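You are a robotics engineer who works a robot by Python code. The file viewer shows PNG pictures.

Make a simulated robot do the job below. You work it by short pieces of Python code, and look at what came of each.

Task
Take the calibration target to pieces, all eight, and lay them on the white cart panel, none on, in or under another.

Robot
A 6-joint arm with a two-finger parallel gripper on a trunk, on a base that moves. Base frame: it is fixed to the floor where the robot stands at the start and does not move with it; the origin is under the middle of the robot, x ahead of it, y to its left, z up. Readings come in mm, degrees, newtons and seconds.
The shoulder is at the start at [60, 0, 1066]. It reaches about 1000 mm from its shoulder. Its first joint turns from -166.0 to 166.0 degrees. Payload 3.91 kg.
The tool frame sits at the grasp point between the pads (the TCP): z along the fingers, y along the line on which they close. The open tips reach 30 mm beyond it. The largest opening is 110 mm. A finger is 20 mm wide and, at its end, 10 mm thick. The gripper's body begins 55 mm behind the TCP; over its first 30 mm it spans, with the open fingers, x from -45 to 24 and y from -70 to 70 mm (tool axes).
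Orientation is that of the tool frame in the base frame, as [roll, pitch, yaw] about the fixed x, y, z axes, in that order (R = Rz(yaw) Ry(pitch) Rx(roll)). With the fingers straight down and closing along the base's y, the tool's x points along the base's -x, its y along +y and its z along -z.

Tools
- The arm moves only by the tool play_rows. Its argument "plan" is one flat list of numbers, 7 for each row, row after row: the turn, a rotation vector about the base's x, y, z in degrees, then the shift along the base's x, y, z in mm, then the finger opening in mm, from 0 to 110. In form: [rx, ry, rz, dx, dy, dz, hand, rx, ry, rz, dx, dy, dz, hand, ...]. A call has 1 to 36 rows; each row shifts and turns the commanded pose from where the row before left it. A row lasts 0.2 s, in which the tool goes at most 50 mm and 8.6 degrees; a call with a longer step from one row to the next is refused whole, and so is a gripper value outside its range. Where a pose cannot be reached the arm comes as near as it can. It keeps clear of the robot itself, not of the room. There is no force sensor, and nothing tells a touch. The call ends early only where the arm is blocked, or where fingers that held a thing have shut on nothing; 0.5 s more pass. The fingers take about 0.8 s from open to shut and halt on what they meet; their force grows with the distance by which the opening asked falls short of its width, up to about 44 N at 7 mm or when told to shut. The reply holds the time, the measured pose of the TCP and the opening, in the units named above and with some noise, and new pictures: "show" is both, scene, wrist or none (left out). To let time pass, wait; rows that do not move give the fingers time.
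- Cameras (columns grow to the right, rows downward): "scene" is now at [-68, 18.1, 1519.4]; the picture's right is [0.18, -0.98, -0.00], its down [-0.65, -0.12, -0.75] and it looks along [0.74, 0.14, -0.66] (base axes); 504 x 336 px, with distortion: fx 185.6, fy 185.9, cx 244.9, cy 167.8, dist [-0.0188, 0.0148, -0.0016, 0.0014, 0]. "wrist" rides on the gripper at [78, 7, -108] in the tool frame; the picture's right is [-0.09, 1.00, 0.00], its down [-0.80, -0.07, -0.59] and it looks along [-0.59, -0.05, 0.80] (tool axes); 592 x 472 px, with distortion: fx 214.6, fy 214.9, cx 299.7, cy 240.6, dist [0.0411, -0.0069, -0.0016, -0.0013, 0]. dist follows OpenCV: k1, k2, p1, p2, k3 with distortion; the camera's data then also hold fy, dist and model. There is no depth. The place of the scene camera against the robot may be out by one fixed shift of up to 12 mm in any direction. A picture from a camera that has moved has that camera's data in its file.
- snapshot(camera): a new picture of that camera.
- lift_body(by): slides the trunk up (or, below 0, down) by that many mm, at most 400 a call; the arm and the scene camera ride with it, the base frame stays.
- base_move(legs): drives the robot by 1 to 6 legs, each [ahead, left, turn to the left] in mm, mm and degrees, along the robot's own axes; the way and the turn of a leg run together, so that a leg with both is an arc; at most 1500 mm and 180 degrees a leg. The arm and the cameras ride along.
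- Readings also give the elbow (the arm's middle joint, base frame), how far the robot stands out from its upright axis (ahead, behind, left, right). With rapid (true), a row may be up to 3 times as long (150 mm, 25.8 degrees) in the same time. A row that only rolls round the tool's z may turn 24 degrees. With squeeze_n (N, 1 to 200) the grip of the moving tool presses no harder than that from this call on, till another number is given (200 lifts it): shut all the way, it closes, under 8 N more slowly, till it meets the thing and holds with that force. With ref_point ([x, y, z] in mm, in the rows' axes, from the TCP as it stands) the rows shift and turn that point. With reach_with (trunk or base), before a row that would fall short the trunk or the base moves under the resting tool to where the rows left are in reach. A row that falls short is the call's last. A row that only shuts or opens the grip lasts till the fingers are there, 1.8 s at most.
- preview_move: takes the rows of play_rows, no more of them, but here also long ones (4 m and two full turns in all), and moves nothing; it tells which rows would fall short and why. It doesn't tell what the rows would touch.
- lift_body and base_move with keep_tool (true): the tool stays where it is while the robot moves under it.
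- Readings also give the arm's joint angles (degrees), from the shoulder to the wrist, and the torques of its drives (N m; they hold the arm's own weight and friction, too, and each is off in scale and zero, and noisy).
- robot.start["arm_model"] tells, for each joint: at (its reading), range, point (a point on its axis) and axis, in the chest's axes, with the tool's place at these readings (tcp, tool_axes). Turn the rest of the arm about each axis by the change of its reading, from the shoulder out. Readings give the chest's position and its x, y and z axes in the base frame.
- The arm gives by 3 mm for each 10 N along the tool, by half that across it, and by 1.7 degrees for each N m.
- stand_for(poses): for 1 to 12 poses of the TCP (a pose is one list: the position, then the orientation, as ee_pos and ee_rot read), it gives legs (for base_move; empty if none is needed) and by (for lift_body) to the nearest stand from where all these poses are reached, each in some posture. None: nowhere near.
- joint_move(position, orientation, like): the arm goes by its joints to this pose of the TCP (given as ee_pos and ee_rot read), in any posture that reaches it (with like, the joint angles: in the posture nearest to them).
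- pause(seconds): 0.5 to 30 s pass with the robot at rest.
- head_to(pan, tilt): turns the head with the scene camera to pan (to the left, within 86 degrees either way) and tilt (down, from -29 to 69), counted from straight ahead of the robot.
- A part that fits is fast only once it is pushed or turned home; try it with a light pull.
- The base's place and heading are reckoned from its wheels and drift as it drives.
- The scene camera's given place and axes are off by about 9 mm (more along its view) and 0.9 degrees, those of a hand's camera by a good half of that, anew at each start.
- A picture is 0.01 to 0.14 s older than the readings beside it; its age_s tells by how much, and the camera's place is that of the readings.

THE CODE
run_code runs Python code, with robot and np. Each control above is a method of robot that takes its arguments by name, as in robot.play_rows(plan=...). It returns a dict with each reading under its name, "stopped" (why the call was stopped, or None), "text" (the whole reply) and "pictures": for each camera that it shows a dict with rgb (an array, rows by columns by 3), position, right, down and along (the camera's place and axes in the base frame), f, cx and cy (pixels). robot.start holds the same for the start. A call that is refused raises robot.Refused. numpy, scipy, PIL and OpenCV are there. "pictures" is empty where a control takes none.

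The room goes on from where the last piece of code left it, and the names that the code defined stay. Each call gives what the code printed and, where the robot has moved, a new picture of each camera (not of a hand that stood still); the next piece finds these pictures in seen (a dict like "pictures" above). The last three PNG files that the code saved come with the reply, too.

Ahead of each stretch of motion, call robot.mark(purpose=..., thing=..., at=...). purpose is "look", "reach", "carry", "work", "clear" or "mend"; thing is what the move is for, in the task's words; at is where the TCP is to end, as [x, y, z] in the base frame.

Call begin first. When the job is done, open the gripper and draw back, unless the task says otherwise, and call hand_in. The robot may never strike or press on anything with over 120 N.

Request:
begin()

```text
The code runs in /workdir/runs/start0.
time: 0.0
ee_pos: [441.7, -236.7, 1163.5]
ee_rot: [-180.0, 0.0, -179.9]
opening: 109.8
joint angles: [23.5, 19.9, 0.0, 81.2, 0.0, 78.9, -23.5]
joint torques: [-0.69, -14.67, -0.68, -8.81, -0.75, 0.01, 0.11]
elbow: [149.9, -38.9, 1488.9]
trunk travel left (down, up): [-481.0, 59.0]
robot x, y, heading: [-2.9, 3.0, 0.0]
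stands out: [514.0, 280.0, 280.0, 307.0]
chest position: [1.1, -0.8, 1067.4]
chest axes: [[1.0, 0.0, -0.0006], [0.0, 1.0, 0.0006], [0.0006, -0.0006, 1.0]]
head pan, tilt: [10.6, 41.2]
at 0 s; pictures: scene, wrist
```

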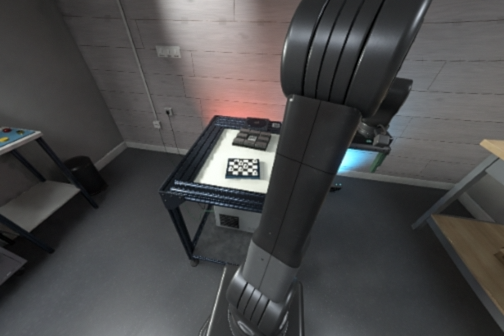

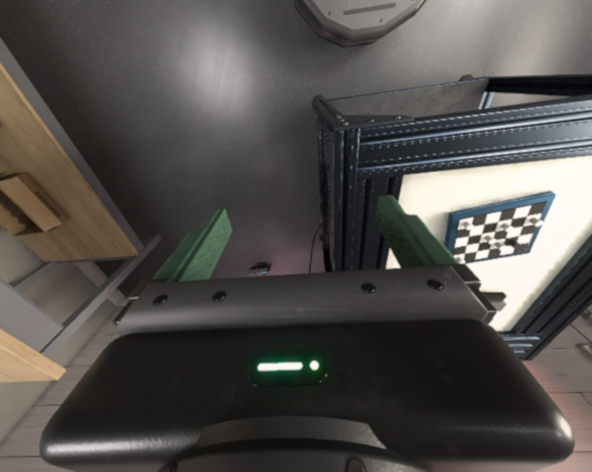

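```python
import cv2, json
from PIL import Image
print(robot.start.keys())
print(robot.start['arm_model'])
P=robot.start['pictures']
for k,v in P.items():
    print(k,{a:b for a,b in v.items() if a!='rgb'})
def crop(p,box,s,name):
    im=Image.fromarray(p['rgb'] if isinstance(p,dict) else p).crop(box)
    im=im.resize((int(im.width*s),int(im.height*s)),Image.BICUBIC); im.save(name)
crop(P['scene'],(150,100,310,220),7,'a.png')
crop(P['wrist'],(380,150,592,350),5,'b.png')
```

```text
dict_keys(['stopped', 'text', 'time', 'ee_pos', 'ee_rot', 'opening', 'joint angles', 'joint torques', 'elbow', 'trunk travel left (down, up)', 'robot x, y, heading', 'stands out', 'chest position', 'chest axes', 'head pan, tilt', 'pictures', 'arm_model'])
{'at': [23.51, 19.92, 0.0, 81.16, 0.0, 78.91, -23.51], 'range': [[-164.0, 164.0], [-84.0, 118.0], [0.0, 0.0], [2.0, 152.0], [-164.0, 164.0], [-115.0, 115.0], [-172.0, 172.0]], 'point': [[59.4, 0.5, -179.8], [59.3, 0.6, 0.2], [99.5, -16.8, 121.5], [150.3, -38.8, 421.5], [245.2, -80.1, 350.4], [439.5, -235.7, 303.6], [439.6, -235.7, 233.6]], 'axis': [[0.0006, -0.0006, -1.0], [0.3989, 0.917, -0.0003], [0.0, 0.0, 0.0], [0.3989, 0.917, -0.0003], [0.9, -0.3916, -0.1914], [0.3989, 0.917, -0.0004], [0.0007, -0.0007, -1.0]], 'slides': [False, False, False, False, False, False, False], 'tcp': [439.7, -235.8, 98.6], 'tool_axes': [[-1.0, 0.0, -0.0007], [0.0, 1.0, -0.0007], [0.0007, -0.0007, -1.0]]}
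scene {'position': array([ -68. ,   18.1, 1519.4]), 'right': array([ 1.847e-01, -9.828e-01, -7.000e-04]), 'down': array([-0.6478, -0.1212, -0.7521]), 'along': array([ 0.7391,  0.1394, -0.659 ]), 'f': 185.6, 'cx': 244.9, 'cy': 167.8, 'fy': 185.9, 'dist': array([-0.0188,  0.0148, -0.0016,  0.0014,  0.    ]), 'model': 'radial', 'age_s': 0.026}
wrist {'position': array([ 363.3, -230.1, 1272.9]), 'right': array([8.89e-02, 9.96e-01, 7.00e-04]), 'down': array([ 0.8016, -0.0721,  0.5935]), 'along': array([ 0.5911, -0.0522, -0.8049]), 'f': 214.6, 'cx': 299.7, 'cy': 240.6, 'fy': 214.9, 'dist': array([ 0.0411, -0.0069, -0.0016, -0.0013,  0.    ]), 'model': 'radial', 'age_s': 0.028}
at 0 s; pictures: a.png, b.png
```

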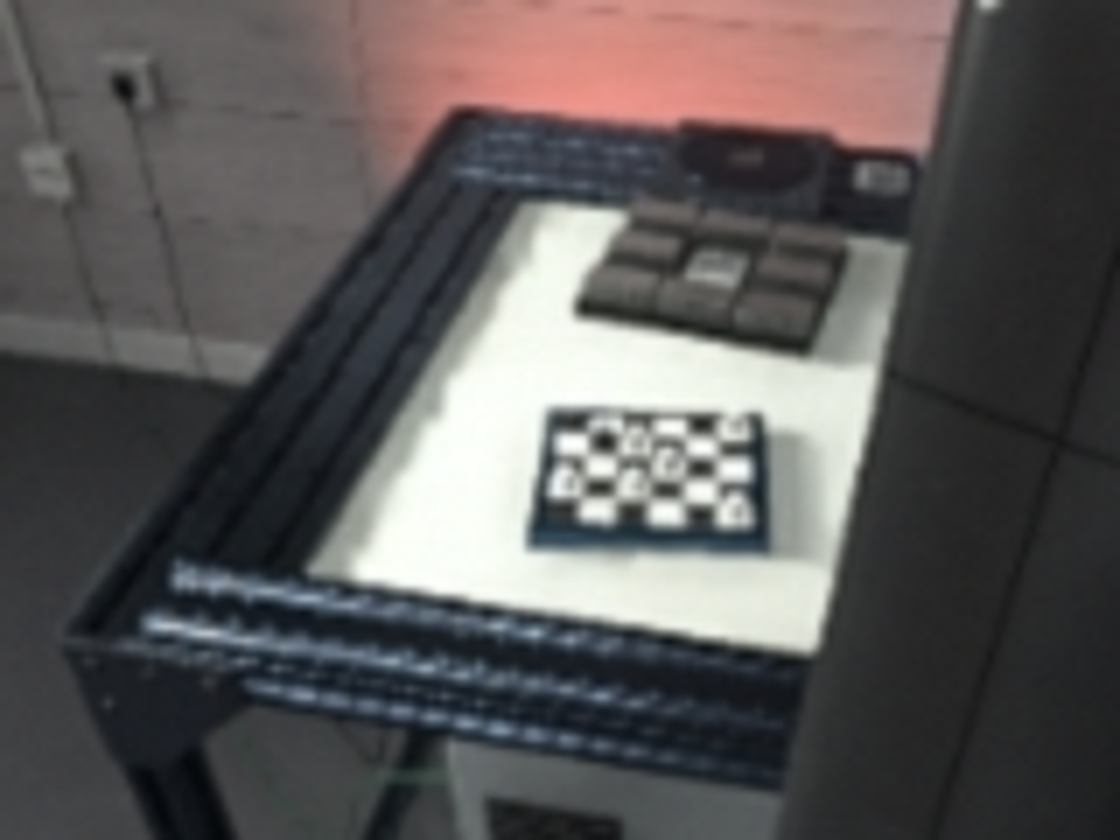

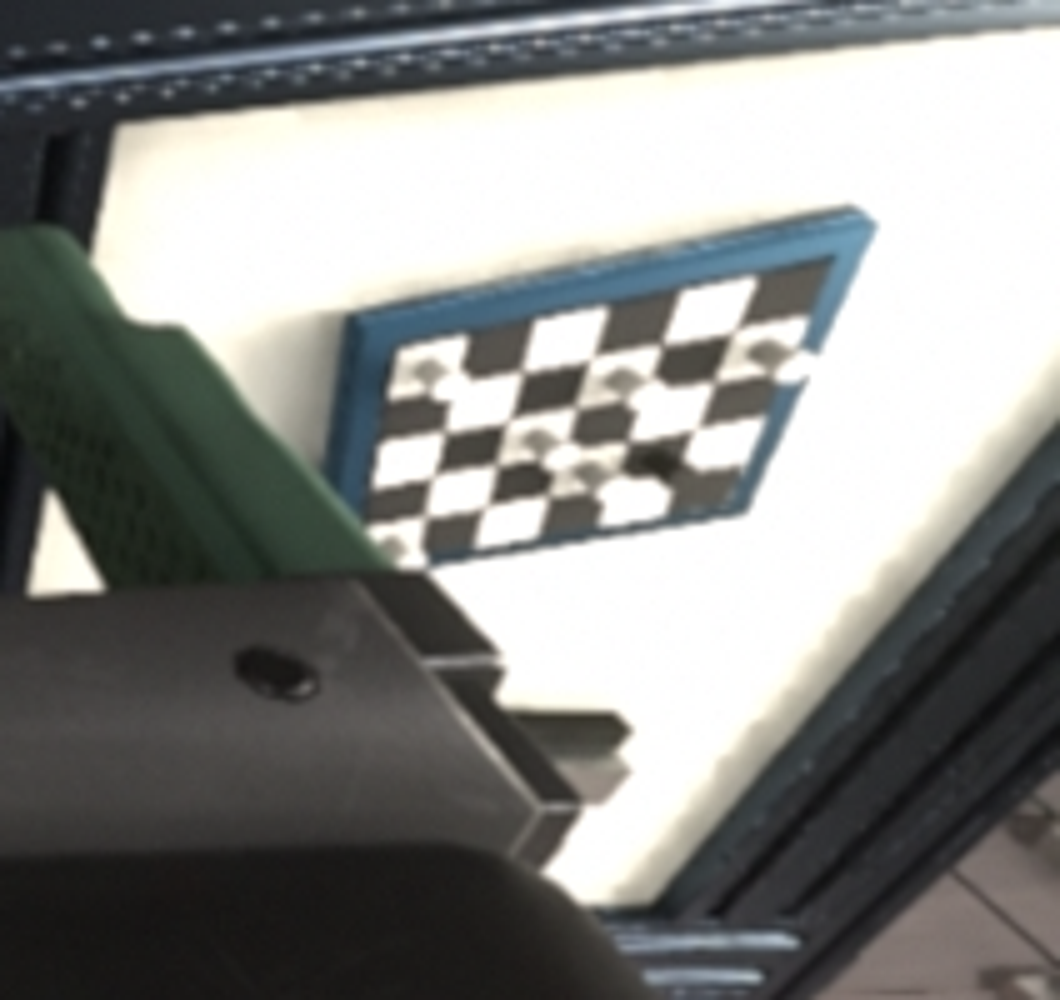

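```python
from scipy.spatial.transform import Rotation as Rot
def KD(p):
    return np.array([[p['f'],0,p['cx']],[0,p.get('fy',p['f']),p['cy']],[0,0,1.]]),np.array(p['dist'],float)
def RC(p):
    M=np.array([p['right'],p['down'],p['along']],float)
    u,s,vt=np.linalg.svd(M); return u@vt
def ray(p,uv):
    K,D=KD(p)
    n=cv2.undistortPoints(np.array(uv,float).reshape(-1,1,2),K,D).reshape(-1,2)
    d=np.c_[n,np.ones(len(n))]@RC(p)
    return d/np.linalg.norm(d,axis=1)[:,None]
def onz(p,uv,z):
    d=ray(p,uv); o=np.array(p['position'],float)
    return o+d*((z-o[2])/d[:,2])[:,None]
def proj(p,X):
    K,D=KD(p)
    c=(np.array(X,float).reshape(-1,3)-p['position'])@RC(p).T
    return cv2.projectPoints(c,np.zeros(3),np.zeros(3),K,D)[0].reshape(-1,2)
def tri(obs):
    A=np.zeros((3,3));b=np.zeros(3)
    for p,uv in obs:
        d=ray(p,uv)[0];M=np.eye(3)-np.outer(d,d);A+=M;b+=M@p['position']
    X=np.linalg.solve(A,b)
    return X,[np.round(proj(p,X)[0]-uv,1) for p,uv in obs]
def snap(cam,n=8):
    L=[robot.snapshot(camera=cam)['pictures'][cam] for i in range(n)]
    p=dict(L[-1]); p['rgb']=np.mean([l['rgb'].astype(float) for l in L],0).round().astype(np.uint8)
    for k in ['position','right','down','along']: p[k]=np.mean([l[k] for l in L],0)
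    return p
np.set_printoptions(precision=1,suppress=True)
S0=snap('scene');W0=snap('wrist')
def cs(x,y): return (150+x/7-.5,100+y/7-.5)
def cw(x,y): return (380+x/5-.5,150+y/5-.5)
for a,b in [((529,538),(876,226)),((770,541),(362,323)),((548,407),(748,511))]:
    print(tri([(S0,cs(*a)),(W0,cw(*b))]))
print(tri([(S0,cs(522,203)),(W0,cw(650,905))]))
crop(S0,(215,120,285,190),14,'a.png')
crop(W0,(435,180,565,280),8,'b.png')
crop(S0,(0,0,504,336),2.5,'c.png')
```

```text
(array([589.6, 246.5, 866.5]), [array([-0.2, -1.2]), array([-2.1, -2.8])])
(array([621.2,  73. , 860.8]), [array([-0.2, -0.7]), array([-1. , -1.5])])
(array([731. , 267.8, 873.7]), [array([-0.1, -0.8]), array([-1.2, -1.9])])
(array([1068.8,  382.3,  865.9]), [array([ 0.1, -1.3]), array([-1.2, -3.2])])
at 0 s; pictures: a.png, b.png, c.png
```

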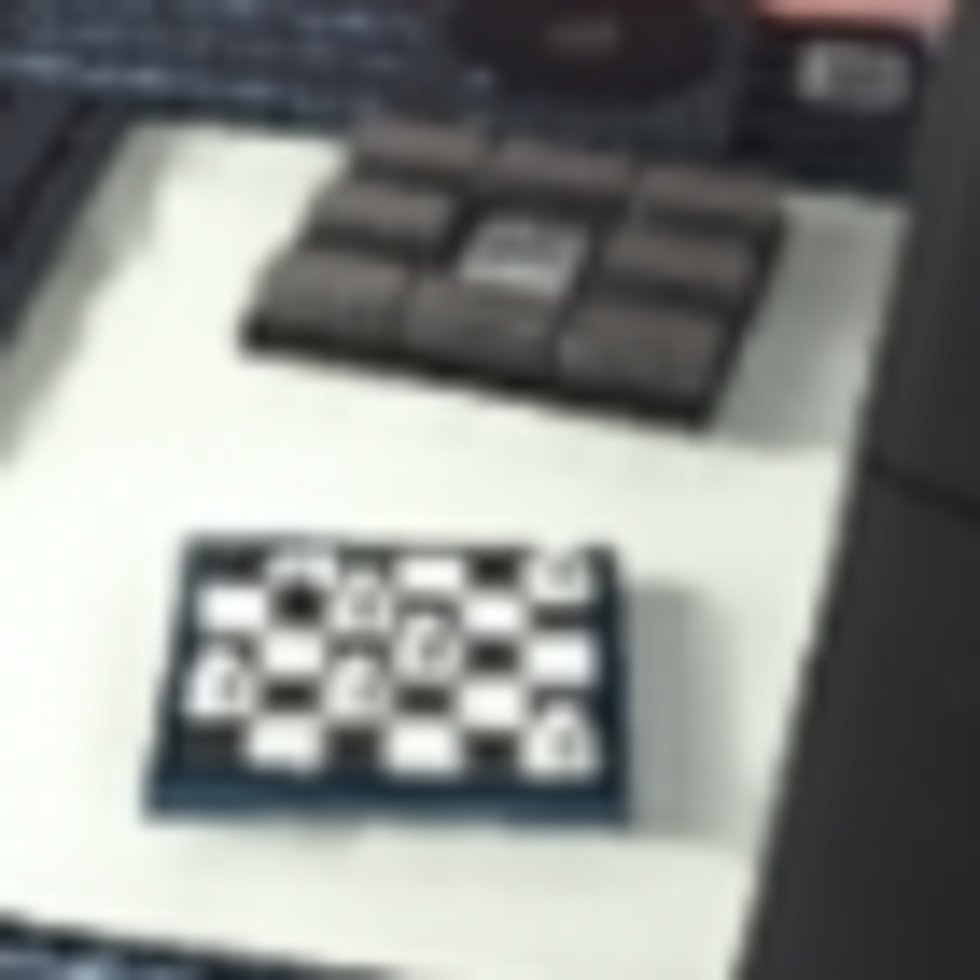

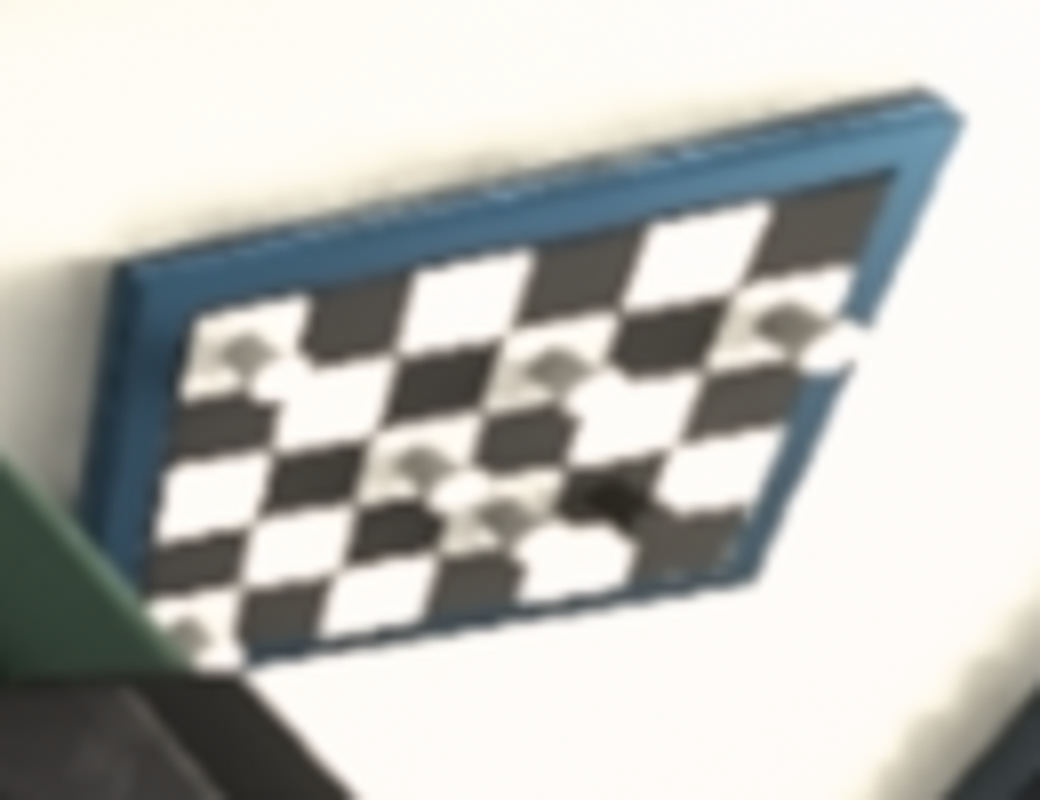

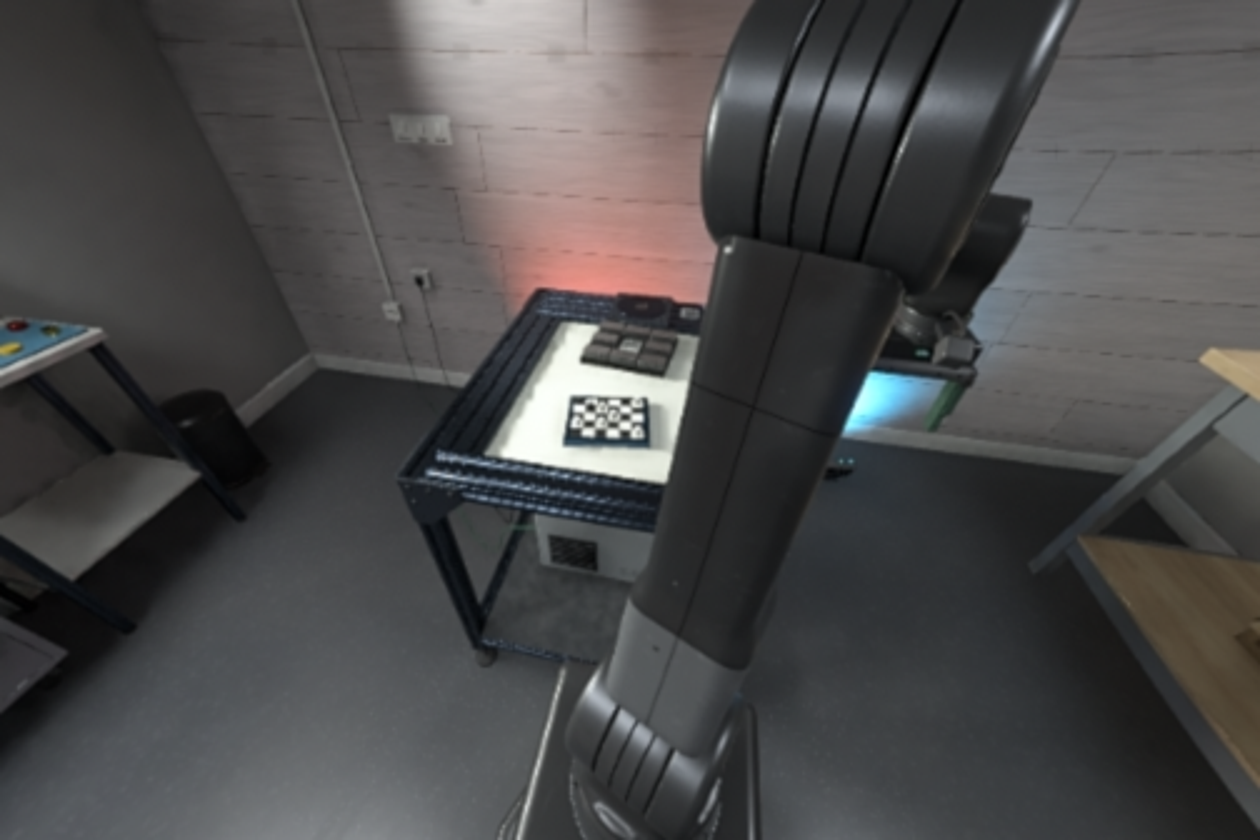

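```python
def top(p,z,xr,yr,s,name=None,grid=50):
    # image: up = +x, left = +y
    xs=np.arange(xr[1],xr[0],-1/s); ys=np.arange(yr[1],yr[0],-1/s)
    X,Y=np.meshgrid(xs,ys,indexing='ij')
    pts=np.c_[X.ravel(),Y.ravel(),np.full(X.size,z)]
    c=(pts-p['position'])@RC(p).T
    K,D=KD(p)
    x=c[:,0]/c[:,2];y=c[:,1]/c[:,2];r2=x*x+y*y
    k=1+D[0]*r2+D[1]*r2*r2
    u=(x*k+2*D[2]*x*y+D[3]*(r2+2*x*x))*K[0,0]+K[0,2]
    v=(y*k+D[2]*(r2+2*y*y)+2*D[3]*x*y)*K[1,1]+K[1,2]
    bad=(c[:,2]<1)|(r2>4.5);u[bad]=-9
    im=cv2.remap(p['rgb'],u.reshape(X.shape).astype(np.float32),v.reshape(X.shape).astype(np.float32),cv2.INTER_CUBIC)
    if grid:
        for gx in np.arange(np.ceil(xr[0]/grid)*grid,xr[1],grid):
            r=int((xr[1]-gx)*s); cv2.putText(im,str(int(gx)),(2,r+4),0,.45,(255,0,0),1)
            for gy in np.arange(np.ceil(yr[0]/grid)*grid,yr[1],grid):
                cc=int((yr[1]-gy)*s); cv2.drawMarker(im,(cc,r),(255,0,0),cv2.MARKER_CROSS,7,1)
                cv2.putText(im,str(int(gy)),(cc-12,12),0,.45,(255,0,0),1)
    if name: Image.fromarray(im).save(name)
    return im
top(S0,855,(380,1200),(-200,520),1.2,'a.png');top(W0,855,(380,1200),(-200,520),1.2,'b.png');
```

```text
at 0 s; pictures: a.png, b.png
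```

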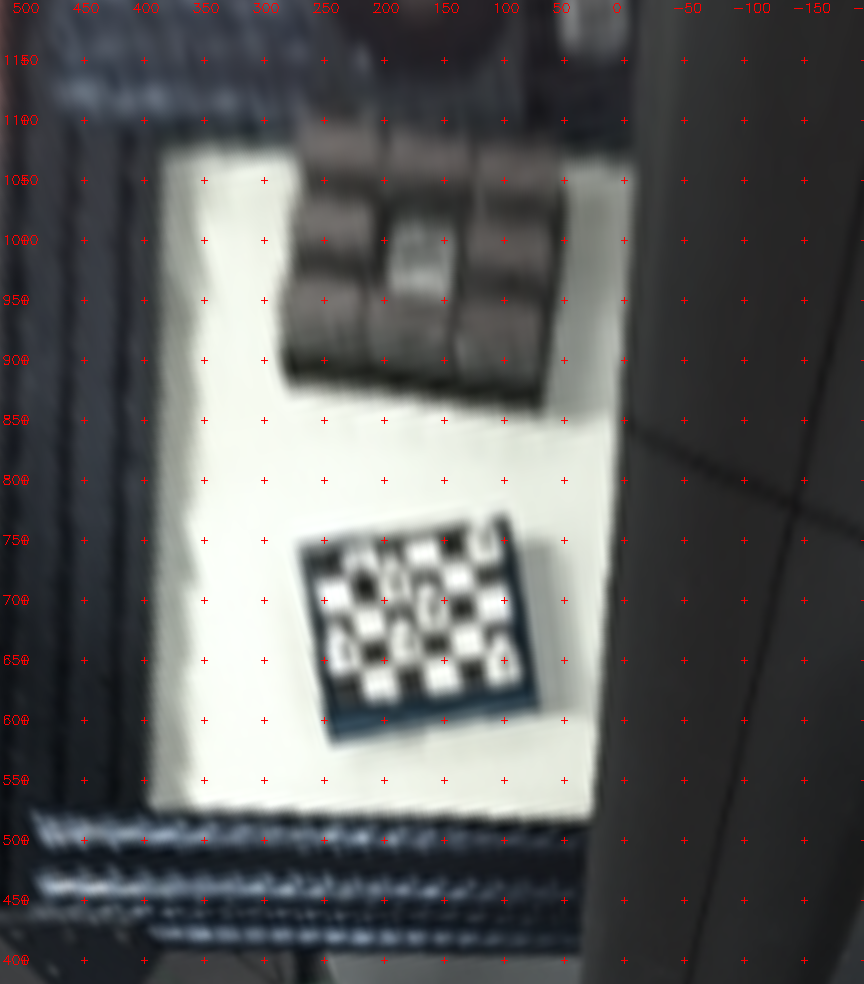

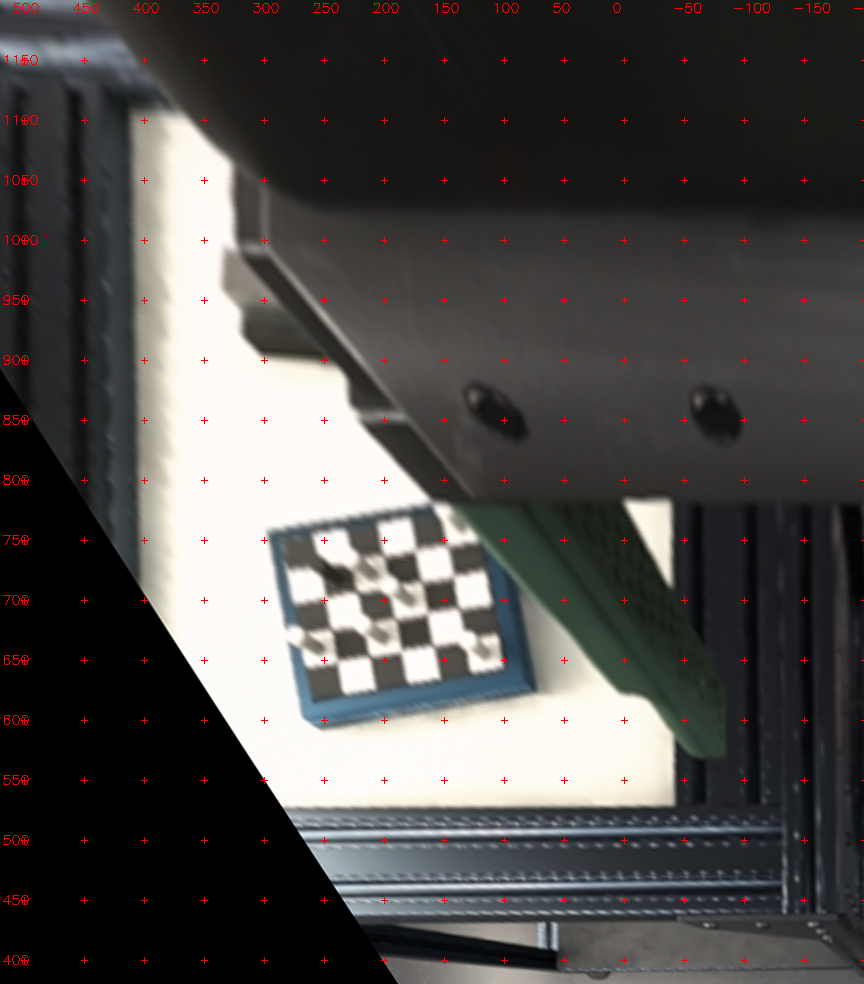

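```python
def state(n=10):
    L=[robot.snapshot(camera='wrist') for i in range(n)]
    return L
L=state(10)
print(L[0].keys()); 
print(L[0]['text'])
print(np.array([l['pictures']['wrist']['position'] for l in L]))
def Rdown(yaw): return Rot.from_euler('z',yaw,degrees=True)*Rot.from_euler('xyz',[180,0,180],degrees=True)
CMD={'p':np.array([440.8,-236.6,1165.]),'R':Rdown(0),'g':110}
def mkrows(wps,v=42,w=7.5,ease=True):
    # wps: list of (pos, Rot, grip); piecewise-linear, eased at both ends
    ps=[CMD['p']]+[np.array(a[0],float) for a in wps];Rs=[CMD['R']]+[a[1] for a in wps];gs=[CMD['g']]+[a[2] for a in wps]
    cost=[max(np.linalg.norm(ps[i+1]-ps[i])/v,np.degrees((Rs[i+1]*Rs[i].inv()).magnitude())/w,1e-3) for i in range(len(wps))]
    T=np.r_[0,np.cumsum(cost)]
    n=int(np.ceil(T[-1]+(1 if ease else 0)))
    wt=np.ones(n)
    if ease and n>2: wt[0]=wt[-1]=.5
    ts=np.cumsum(wt)/wt.sum()*T[-1]
    rows=[];p0,R0=ps[0],Rs[0]
    for t in ts:
        i=min(np.searchsorted(T,t-1e-9)-1,len(wps)-1);a=(t-T[i])/cost[i]
        p=ps[i]+(ps[i+1]-ps[i])*a;R=Rot.from_rotvec((Rs[i+1]*Rs[i].inv()).as_rotvec()*a)*Rs[i];g=gs[i]+(gs[i+1]-gs[i])*a
        rows.append(list((R*R0.inv()).as_rotvec(degrees=True))+list(p-p0)+[float(np.clip(g,0,110))]);p0,R0=p,R
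    return rows
def play(rows,**kw):
    r=robot.play_rows(plan=[float(x) for row in rows for x in row],**kw)
    for row in rows:
        CMD['p']=CMD['p']+np.array(row[3:6]);CMD['R']=Rot.from_rotvec(row[:3],degrees=True)*CMD['R'];CMD['g']=row[6]
    print('cmd',CMD['p'],'| meas',r['ee_pos'],r['ee_rot'],'open',r['opening'],'stopped',r['stopped'],'t',r['time'])
    return r
rows=mkrows([([660,110,1030],Rdown(8),110),([685,165,985],Rdown(9),110)])
print(robot.preview_move(plan=[float(x) for row in rows for x in row])['text'])
robot.mark(purpose='reach',thing='calibration target',at=[685,165,985])
r=play(rows);print(r['text'])
W1=snap('wrist');S1=snap('scene')
crop(W1,(200,30,400,230),5,'a.png')
top(W1,855,(480,1000),(-100,440),2,'b.png');
```

```text
dict_keys(['stopped', 'text', 'taken', 'pictures'])
taken
[[ 363.3 -230.1 1272.9]
 [ 363.3 -230.1 1272.9]
 [ 363.3 -230.1 1272.9]
 [ 363.3 -230.1 1272.9]
 [ 363.3 -230.1 1272.9]
 [ 363.3 -230.1 1272.9]
 [ 363.3 -230.1 1272.9]
 [ 363.3 -230.1 1272.9]
 [ 363.3 -230.1 1272.9]
 [ 363.3 -230.1 1272.9]]
every row is in reach
cmd [685. 165. 985.] | meas [684.6, 163.9, 983.7] [-180.0, -0.1, -171.2] open 109.8 stopped None t 4.0
time: 4.0
ee_pos: [684.6, 163.9, 983.7]
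ee_rot: [-180.0, -0.1, -171.2]
opening: 109.8
joint angles: [-20.4, 54.2, 0.0, 55.5, 0.1, 70.3, 11.6]
joint torques: [-0.63, -26.64, -0.6, -8.47, -0.65, 0.02, 0.05]
elbow: [360.2, 110.4, 1359.5]
joints allow a turn about the tool's z of: [160.0, -180.0]
trunk travel left (down, up): [-481.0, 59.0]
robot x, y, heading: [-2.9, 3.0, 0.0]
stands out: [732.0, 280.0, 280.0, 280.0]
chest position: [1.5, 0.3, 1066.4]
chest axes: [[1.0, 0.0, -0.0017], [0.0, 1.0, -0.0007], [0.0017, 0.0007, 1.0]]
head pan, tilt: [10.6, 41.2]
at 4 s; pictures: scene, wrist, a.png, b.png
```

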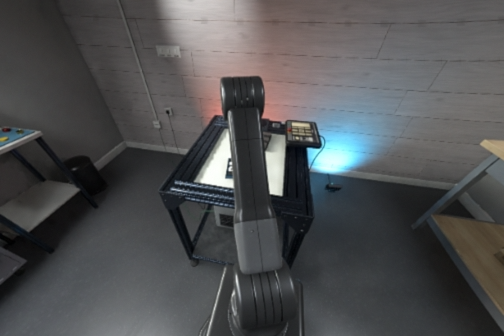

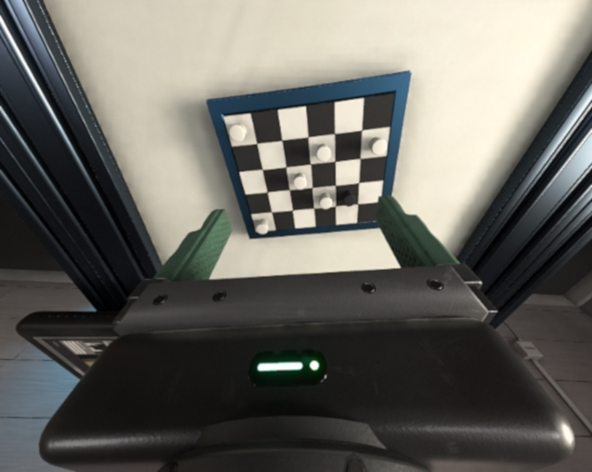

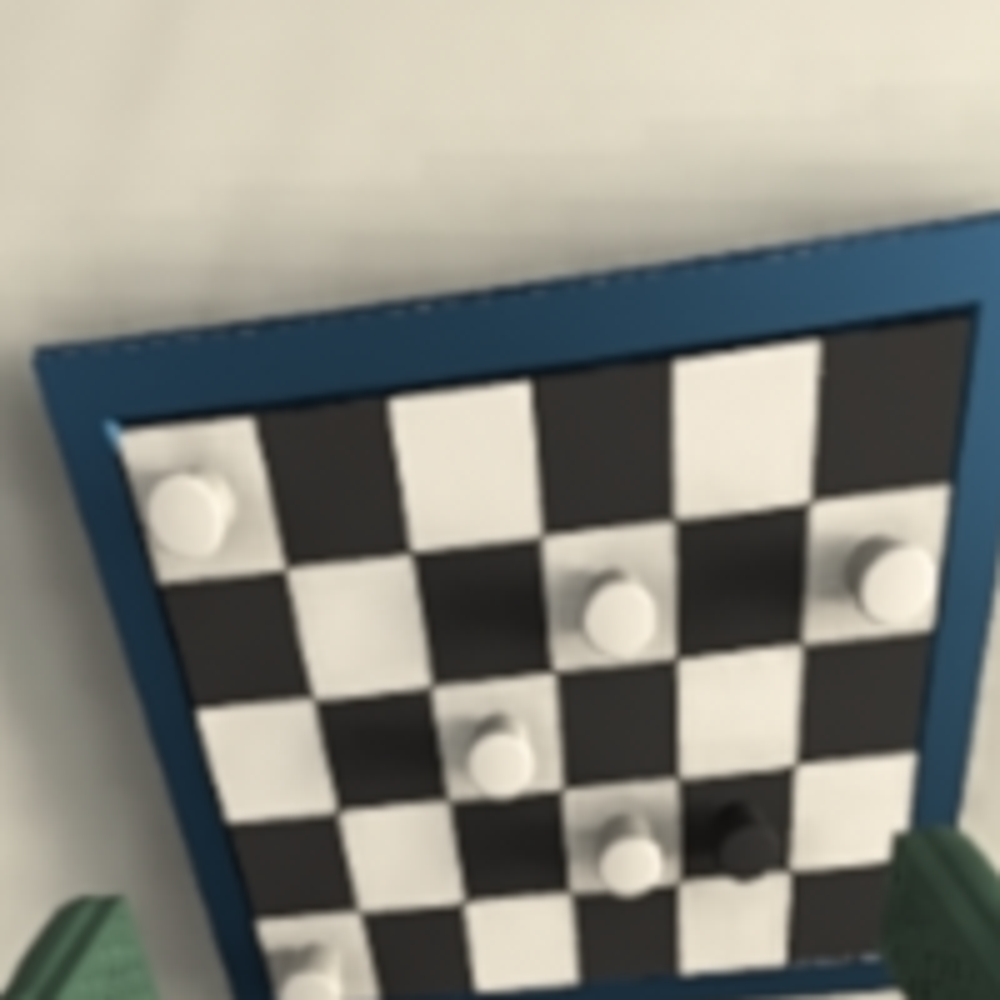

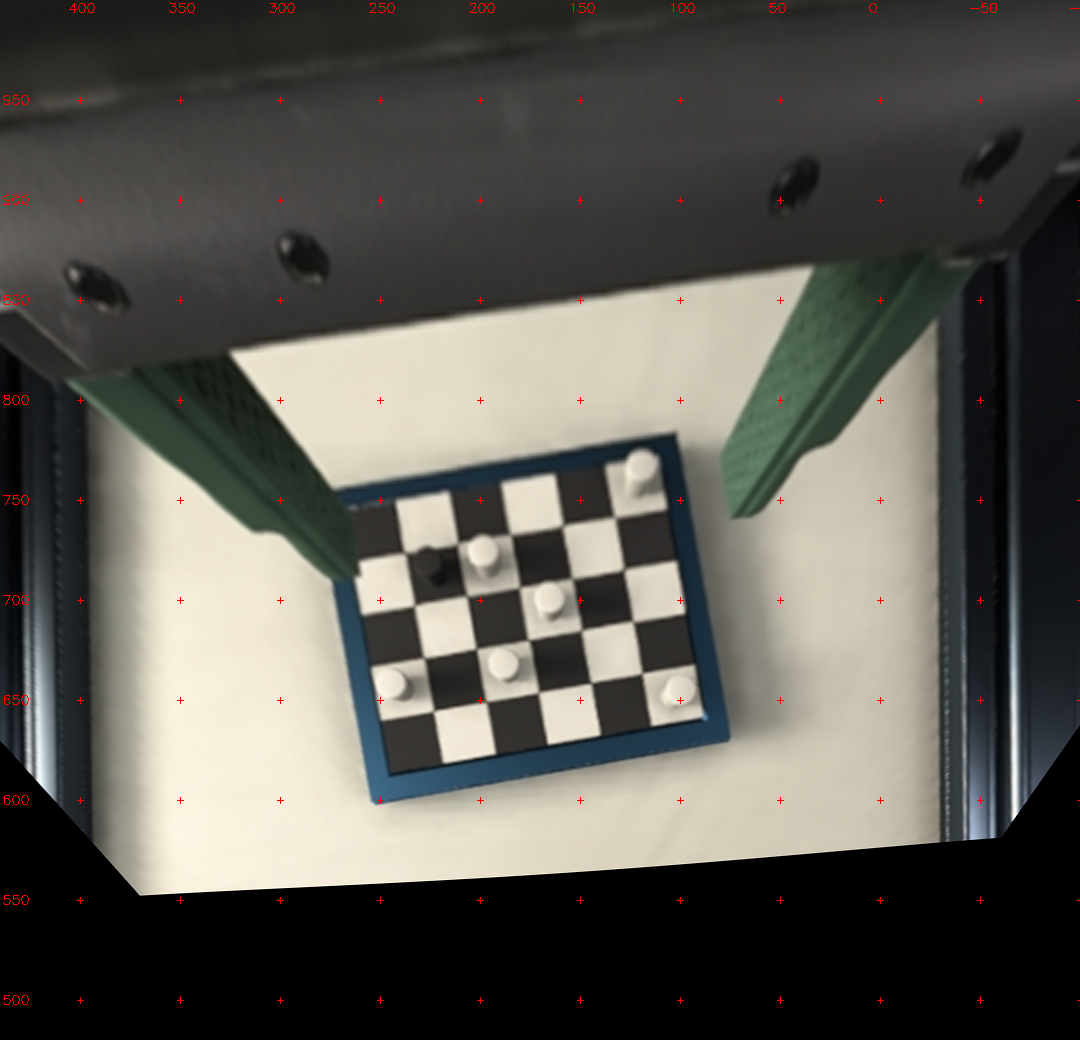

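```python
W1=snap('wrist',30)
im=top(W1,862,(590,790),(65,285),5,None,0)
Image.fromarray(im).save('a.png')
g=np.clip((im.astype(float)-10)/70,0,1)*255
Image.fromarray(g.astype(np.uint8)).save('b.png')
g=np.clip((im.astype(float)-170)/80,0,1)*255
Image.fromarray(g.astype(np.uint8)).save('c.png')
```

```text
at 4 s; pictures: a.png, b.png, c.png
```

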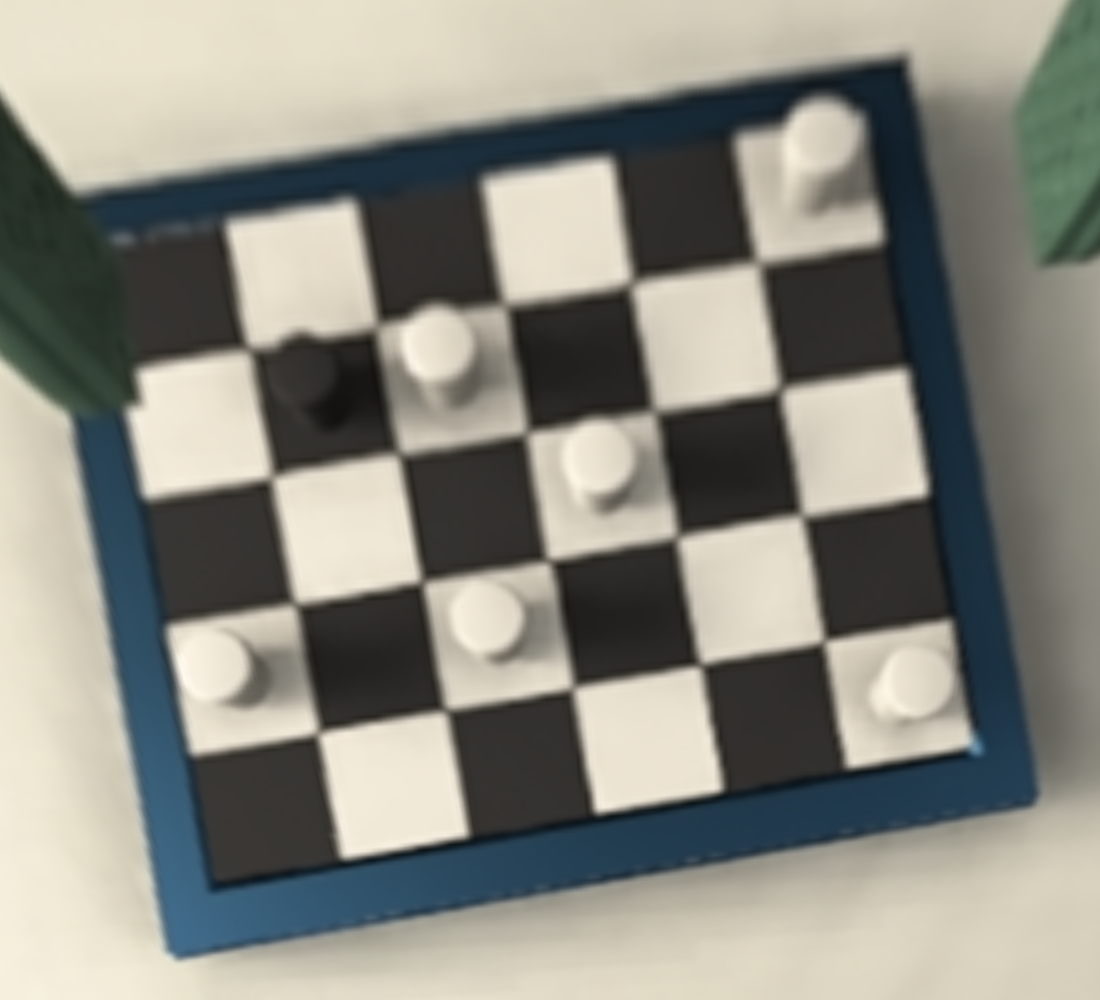

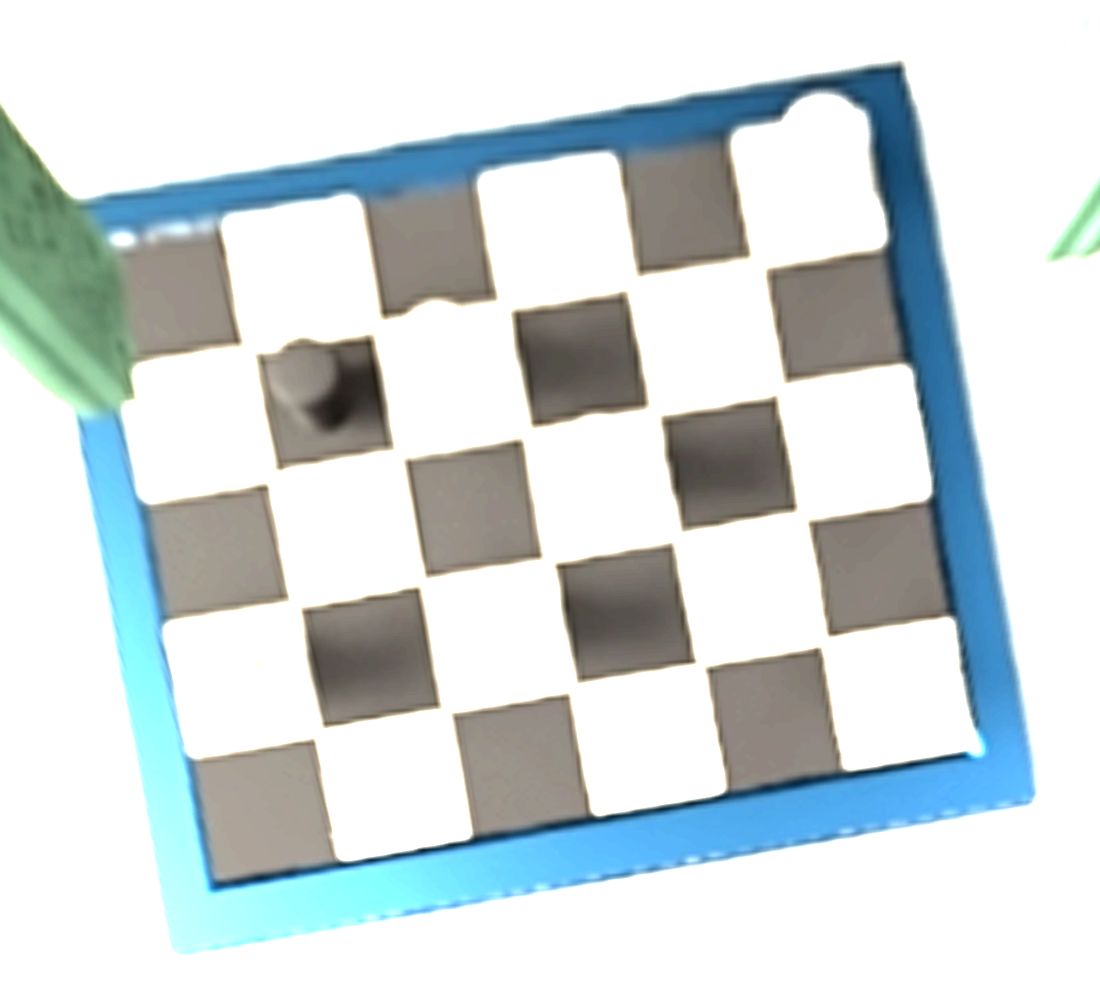

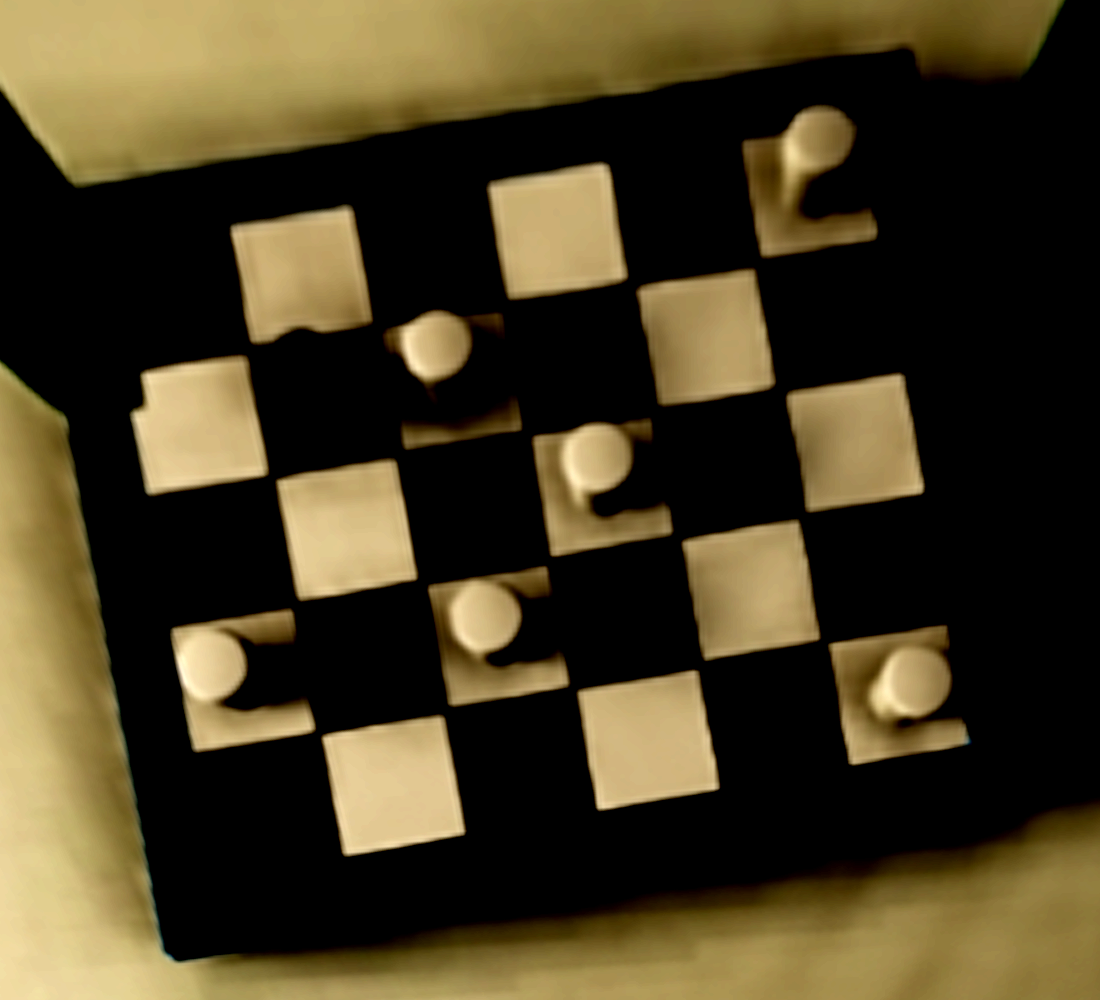

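```python
def zoom(p,box,s,name,gamma=1,pts=None):
    im=(p['rgb'] if isinstance(p,dict) else p)
    im=(255*(im/255.)**gamma).astype(np.uint8)
    M=np.array([[s,0,-box[0]*s],[0,s,-box[1]*s]],float)
    o=cv2.warpAffine(im,M,(int((box[2]-box[0])*s),int((box[3]-box[1])*s)),flags=cv2.INTER_CUBIC)
    if pts is not None:
        for q in pts: cv2.drawMarker(o,(int(round((q[0]-box[0])*s)),int(round((q[1]-box[1])*s))),(255,0,0),cv2.MARKER_CROSS,9,1)
    if name: Image.fromarray(o).save(name)
    return o
R1=r
Rt=Rot.from_euler('xyz',r['ee_rot'],degrees=True)
print(Rt.inv().apply(W1['position']-r['ee_pos']), np.round(RC(W1)@Rt.as_matrix(),4).tolist())
Rt0=Rot.from_euler('xyz',robot.start['ee_rot'],degrees=True)
print(Rt0.inv().apply(W0['position']-robot.start['ee_pos']), np.round(RC(W0)@Rt0.as_matrix(),4).tolist())
fp=[[x,y,z] for x in(-10,10) for y in(-65,-55,55,65) for z in (30,)]+[[x,y,0] for x in(-10,10) for y in(-55,55)]
pts=proj(W1,Rt.apply(fp)+r['ee_pos'])
zoom(W1,(150,185,250,290),10,'a.png',.7,pts);zoom(W1,(360,180,460,285),10,'b.png',.7,pts)
zoom(W0,(360,180,460,285),10,'c.png',.7,pts);
```

```text
[  75.6    6.7 -109. ] [[-0.0884, 0.9961, -0.002], [-0.8015, -0.0723, -0.5937], [-0.5915, -0.0508, 0.8047]]
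[  78.4    6.7 -109.4] [[-0.0907, 0.9959, -0.0007], [-0.8015, -0.0734, -0.5935], [-0.5911, -0.0532, 0.8049]]
at 4 s; pictures: a.png, b.png, c.png
```

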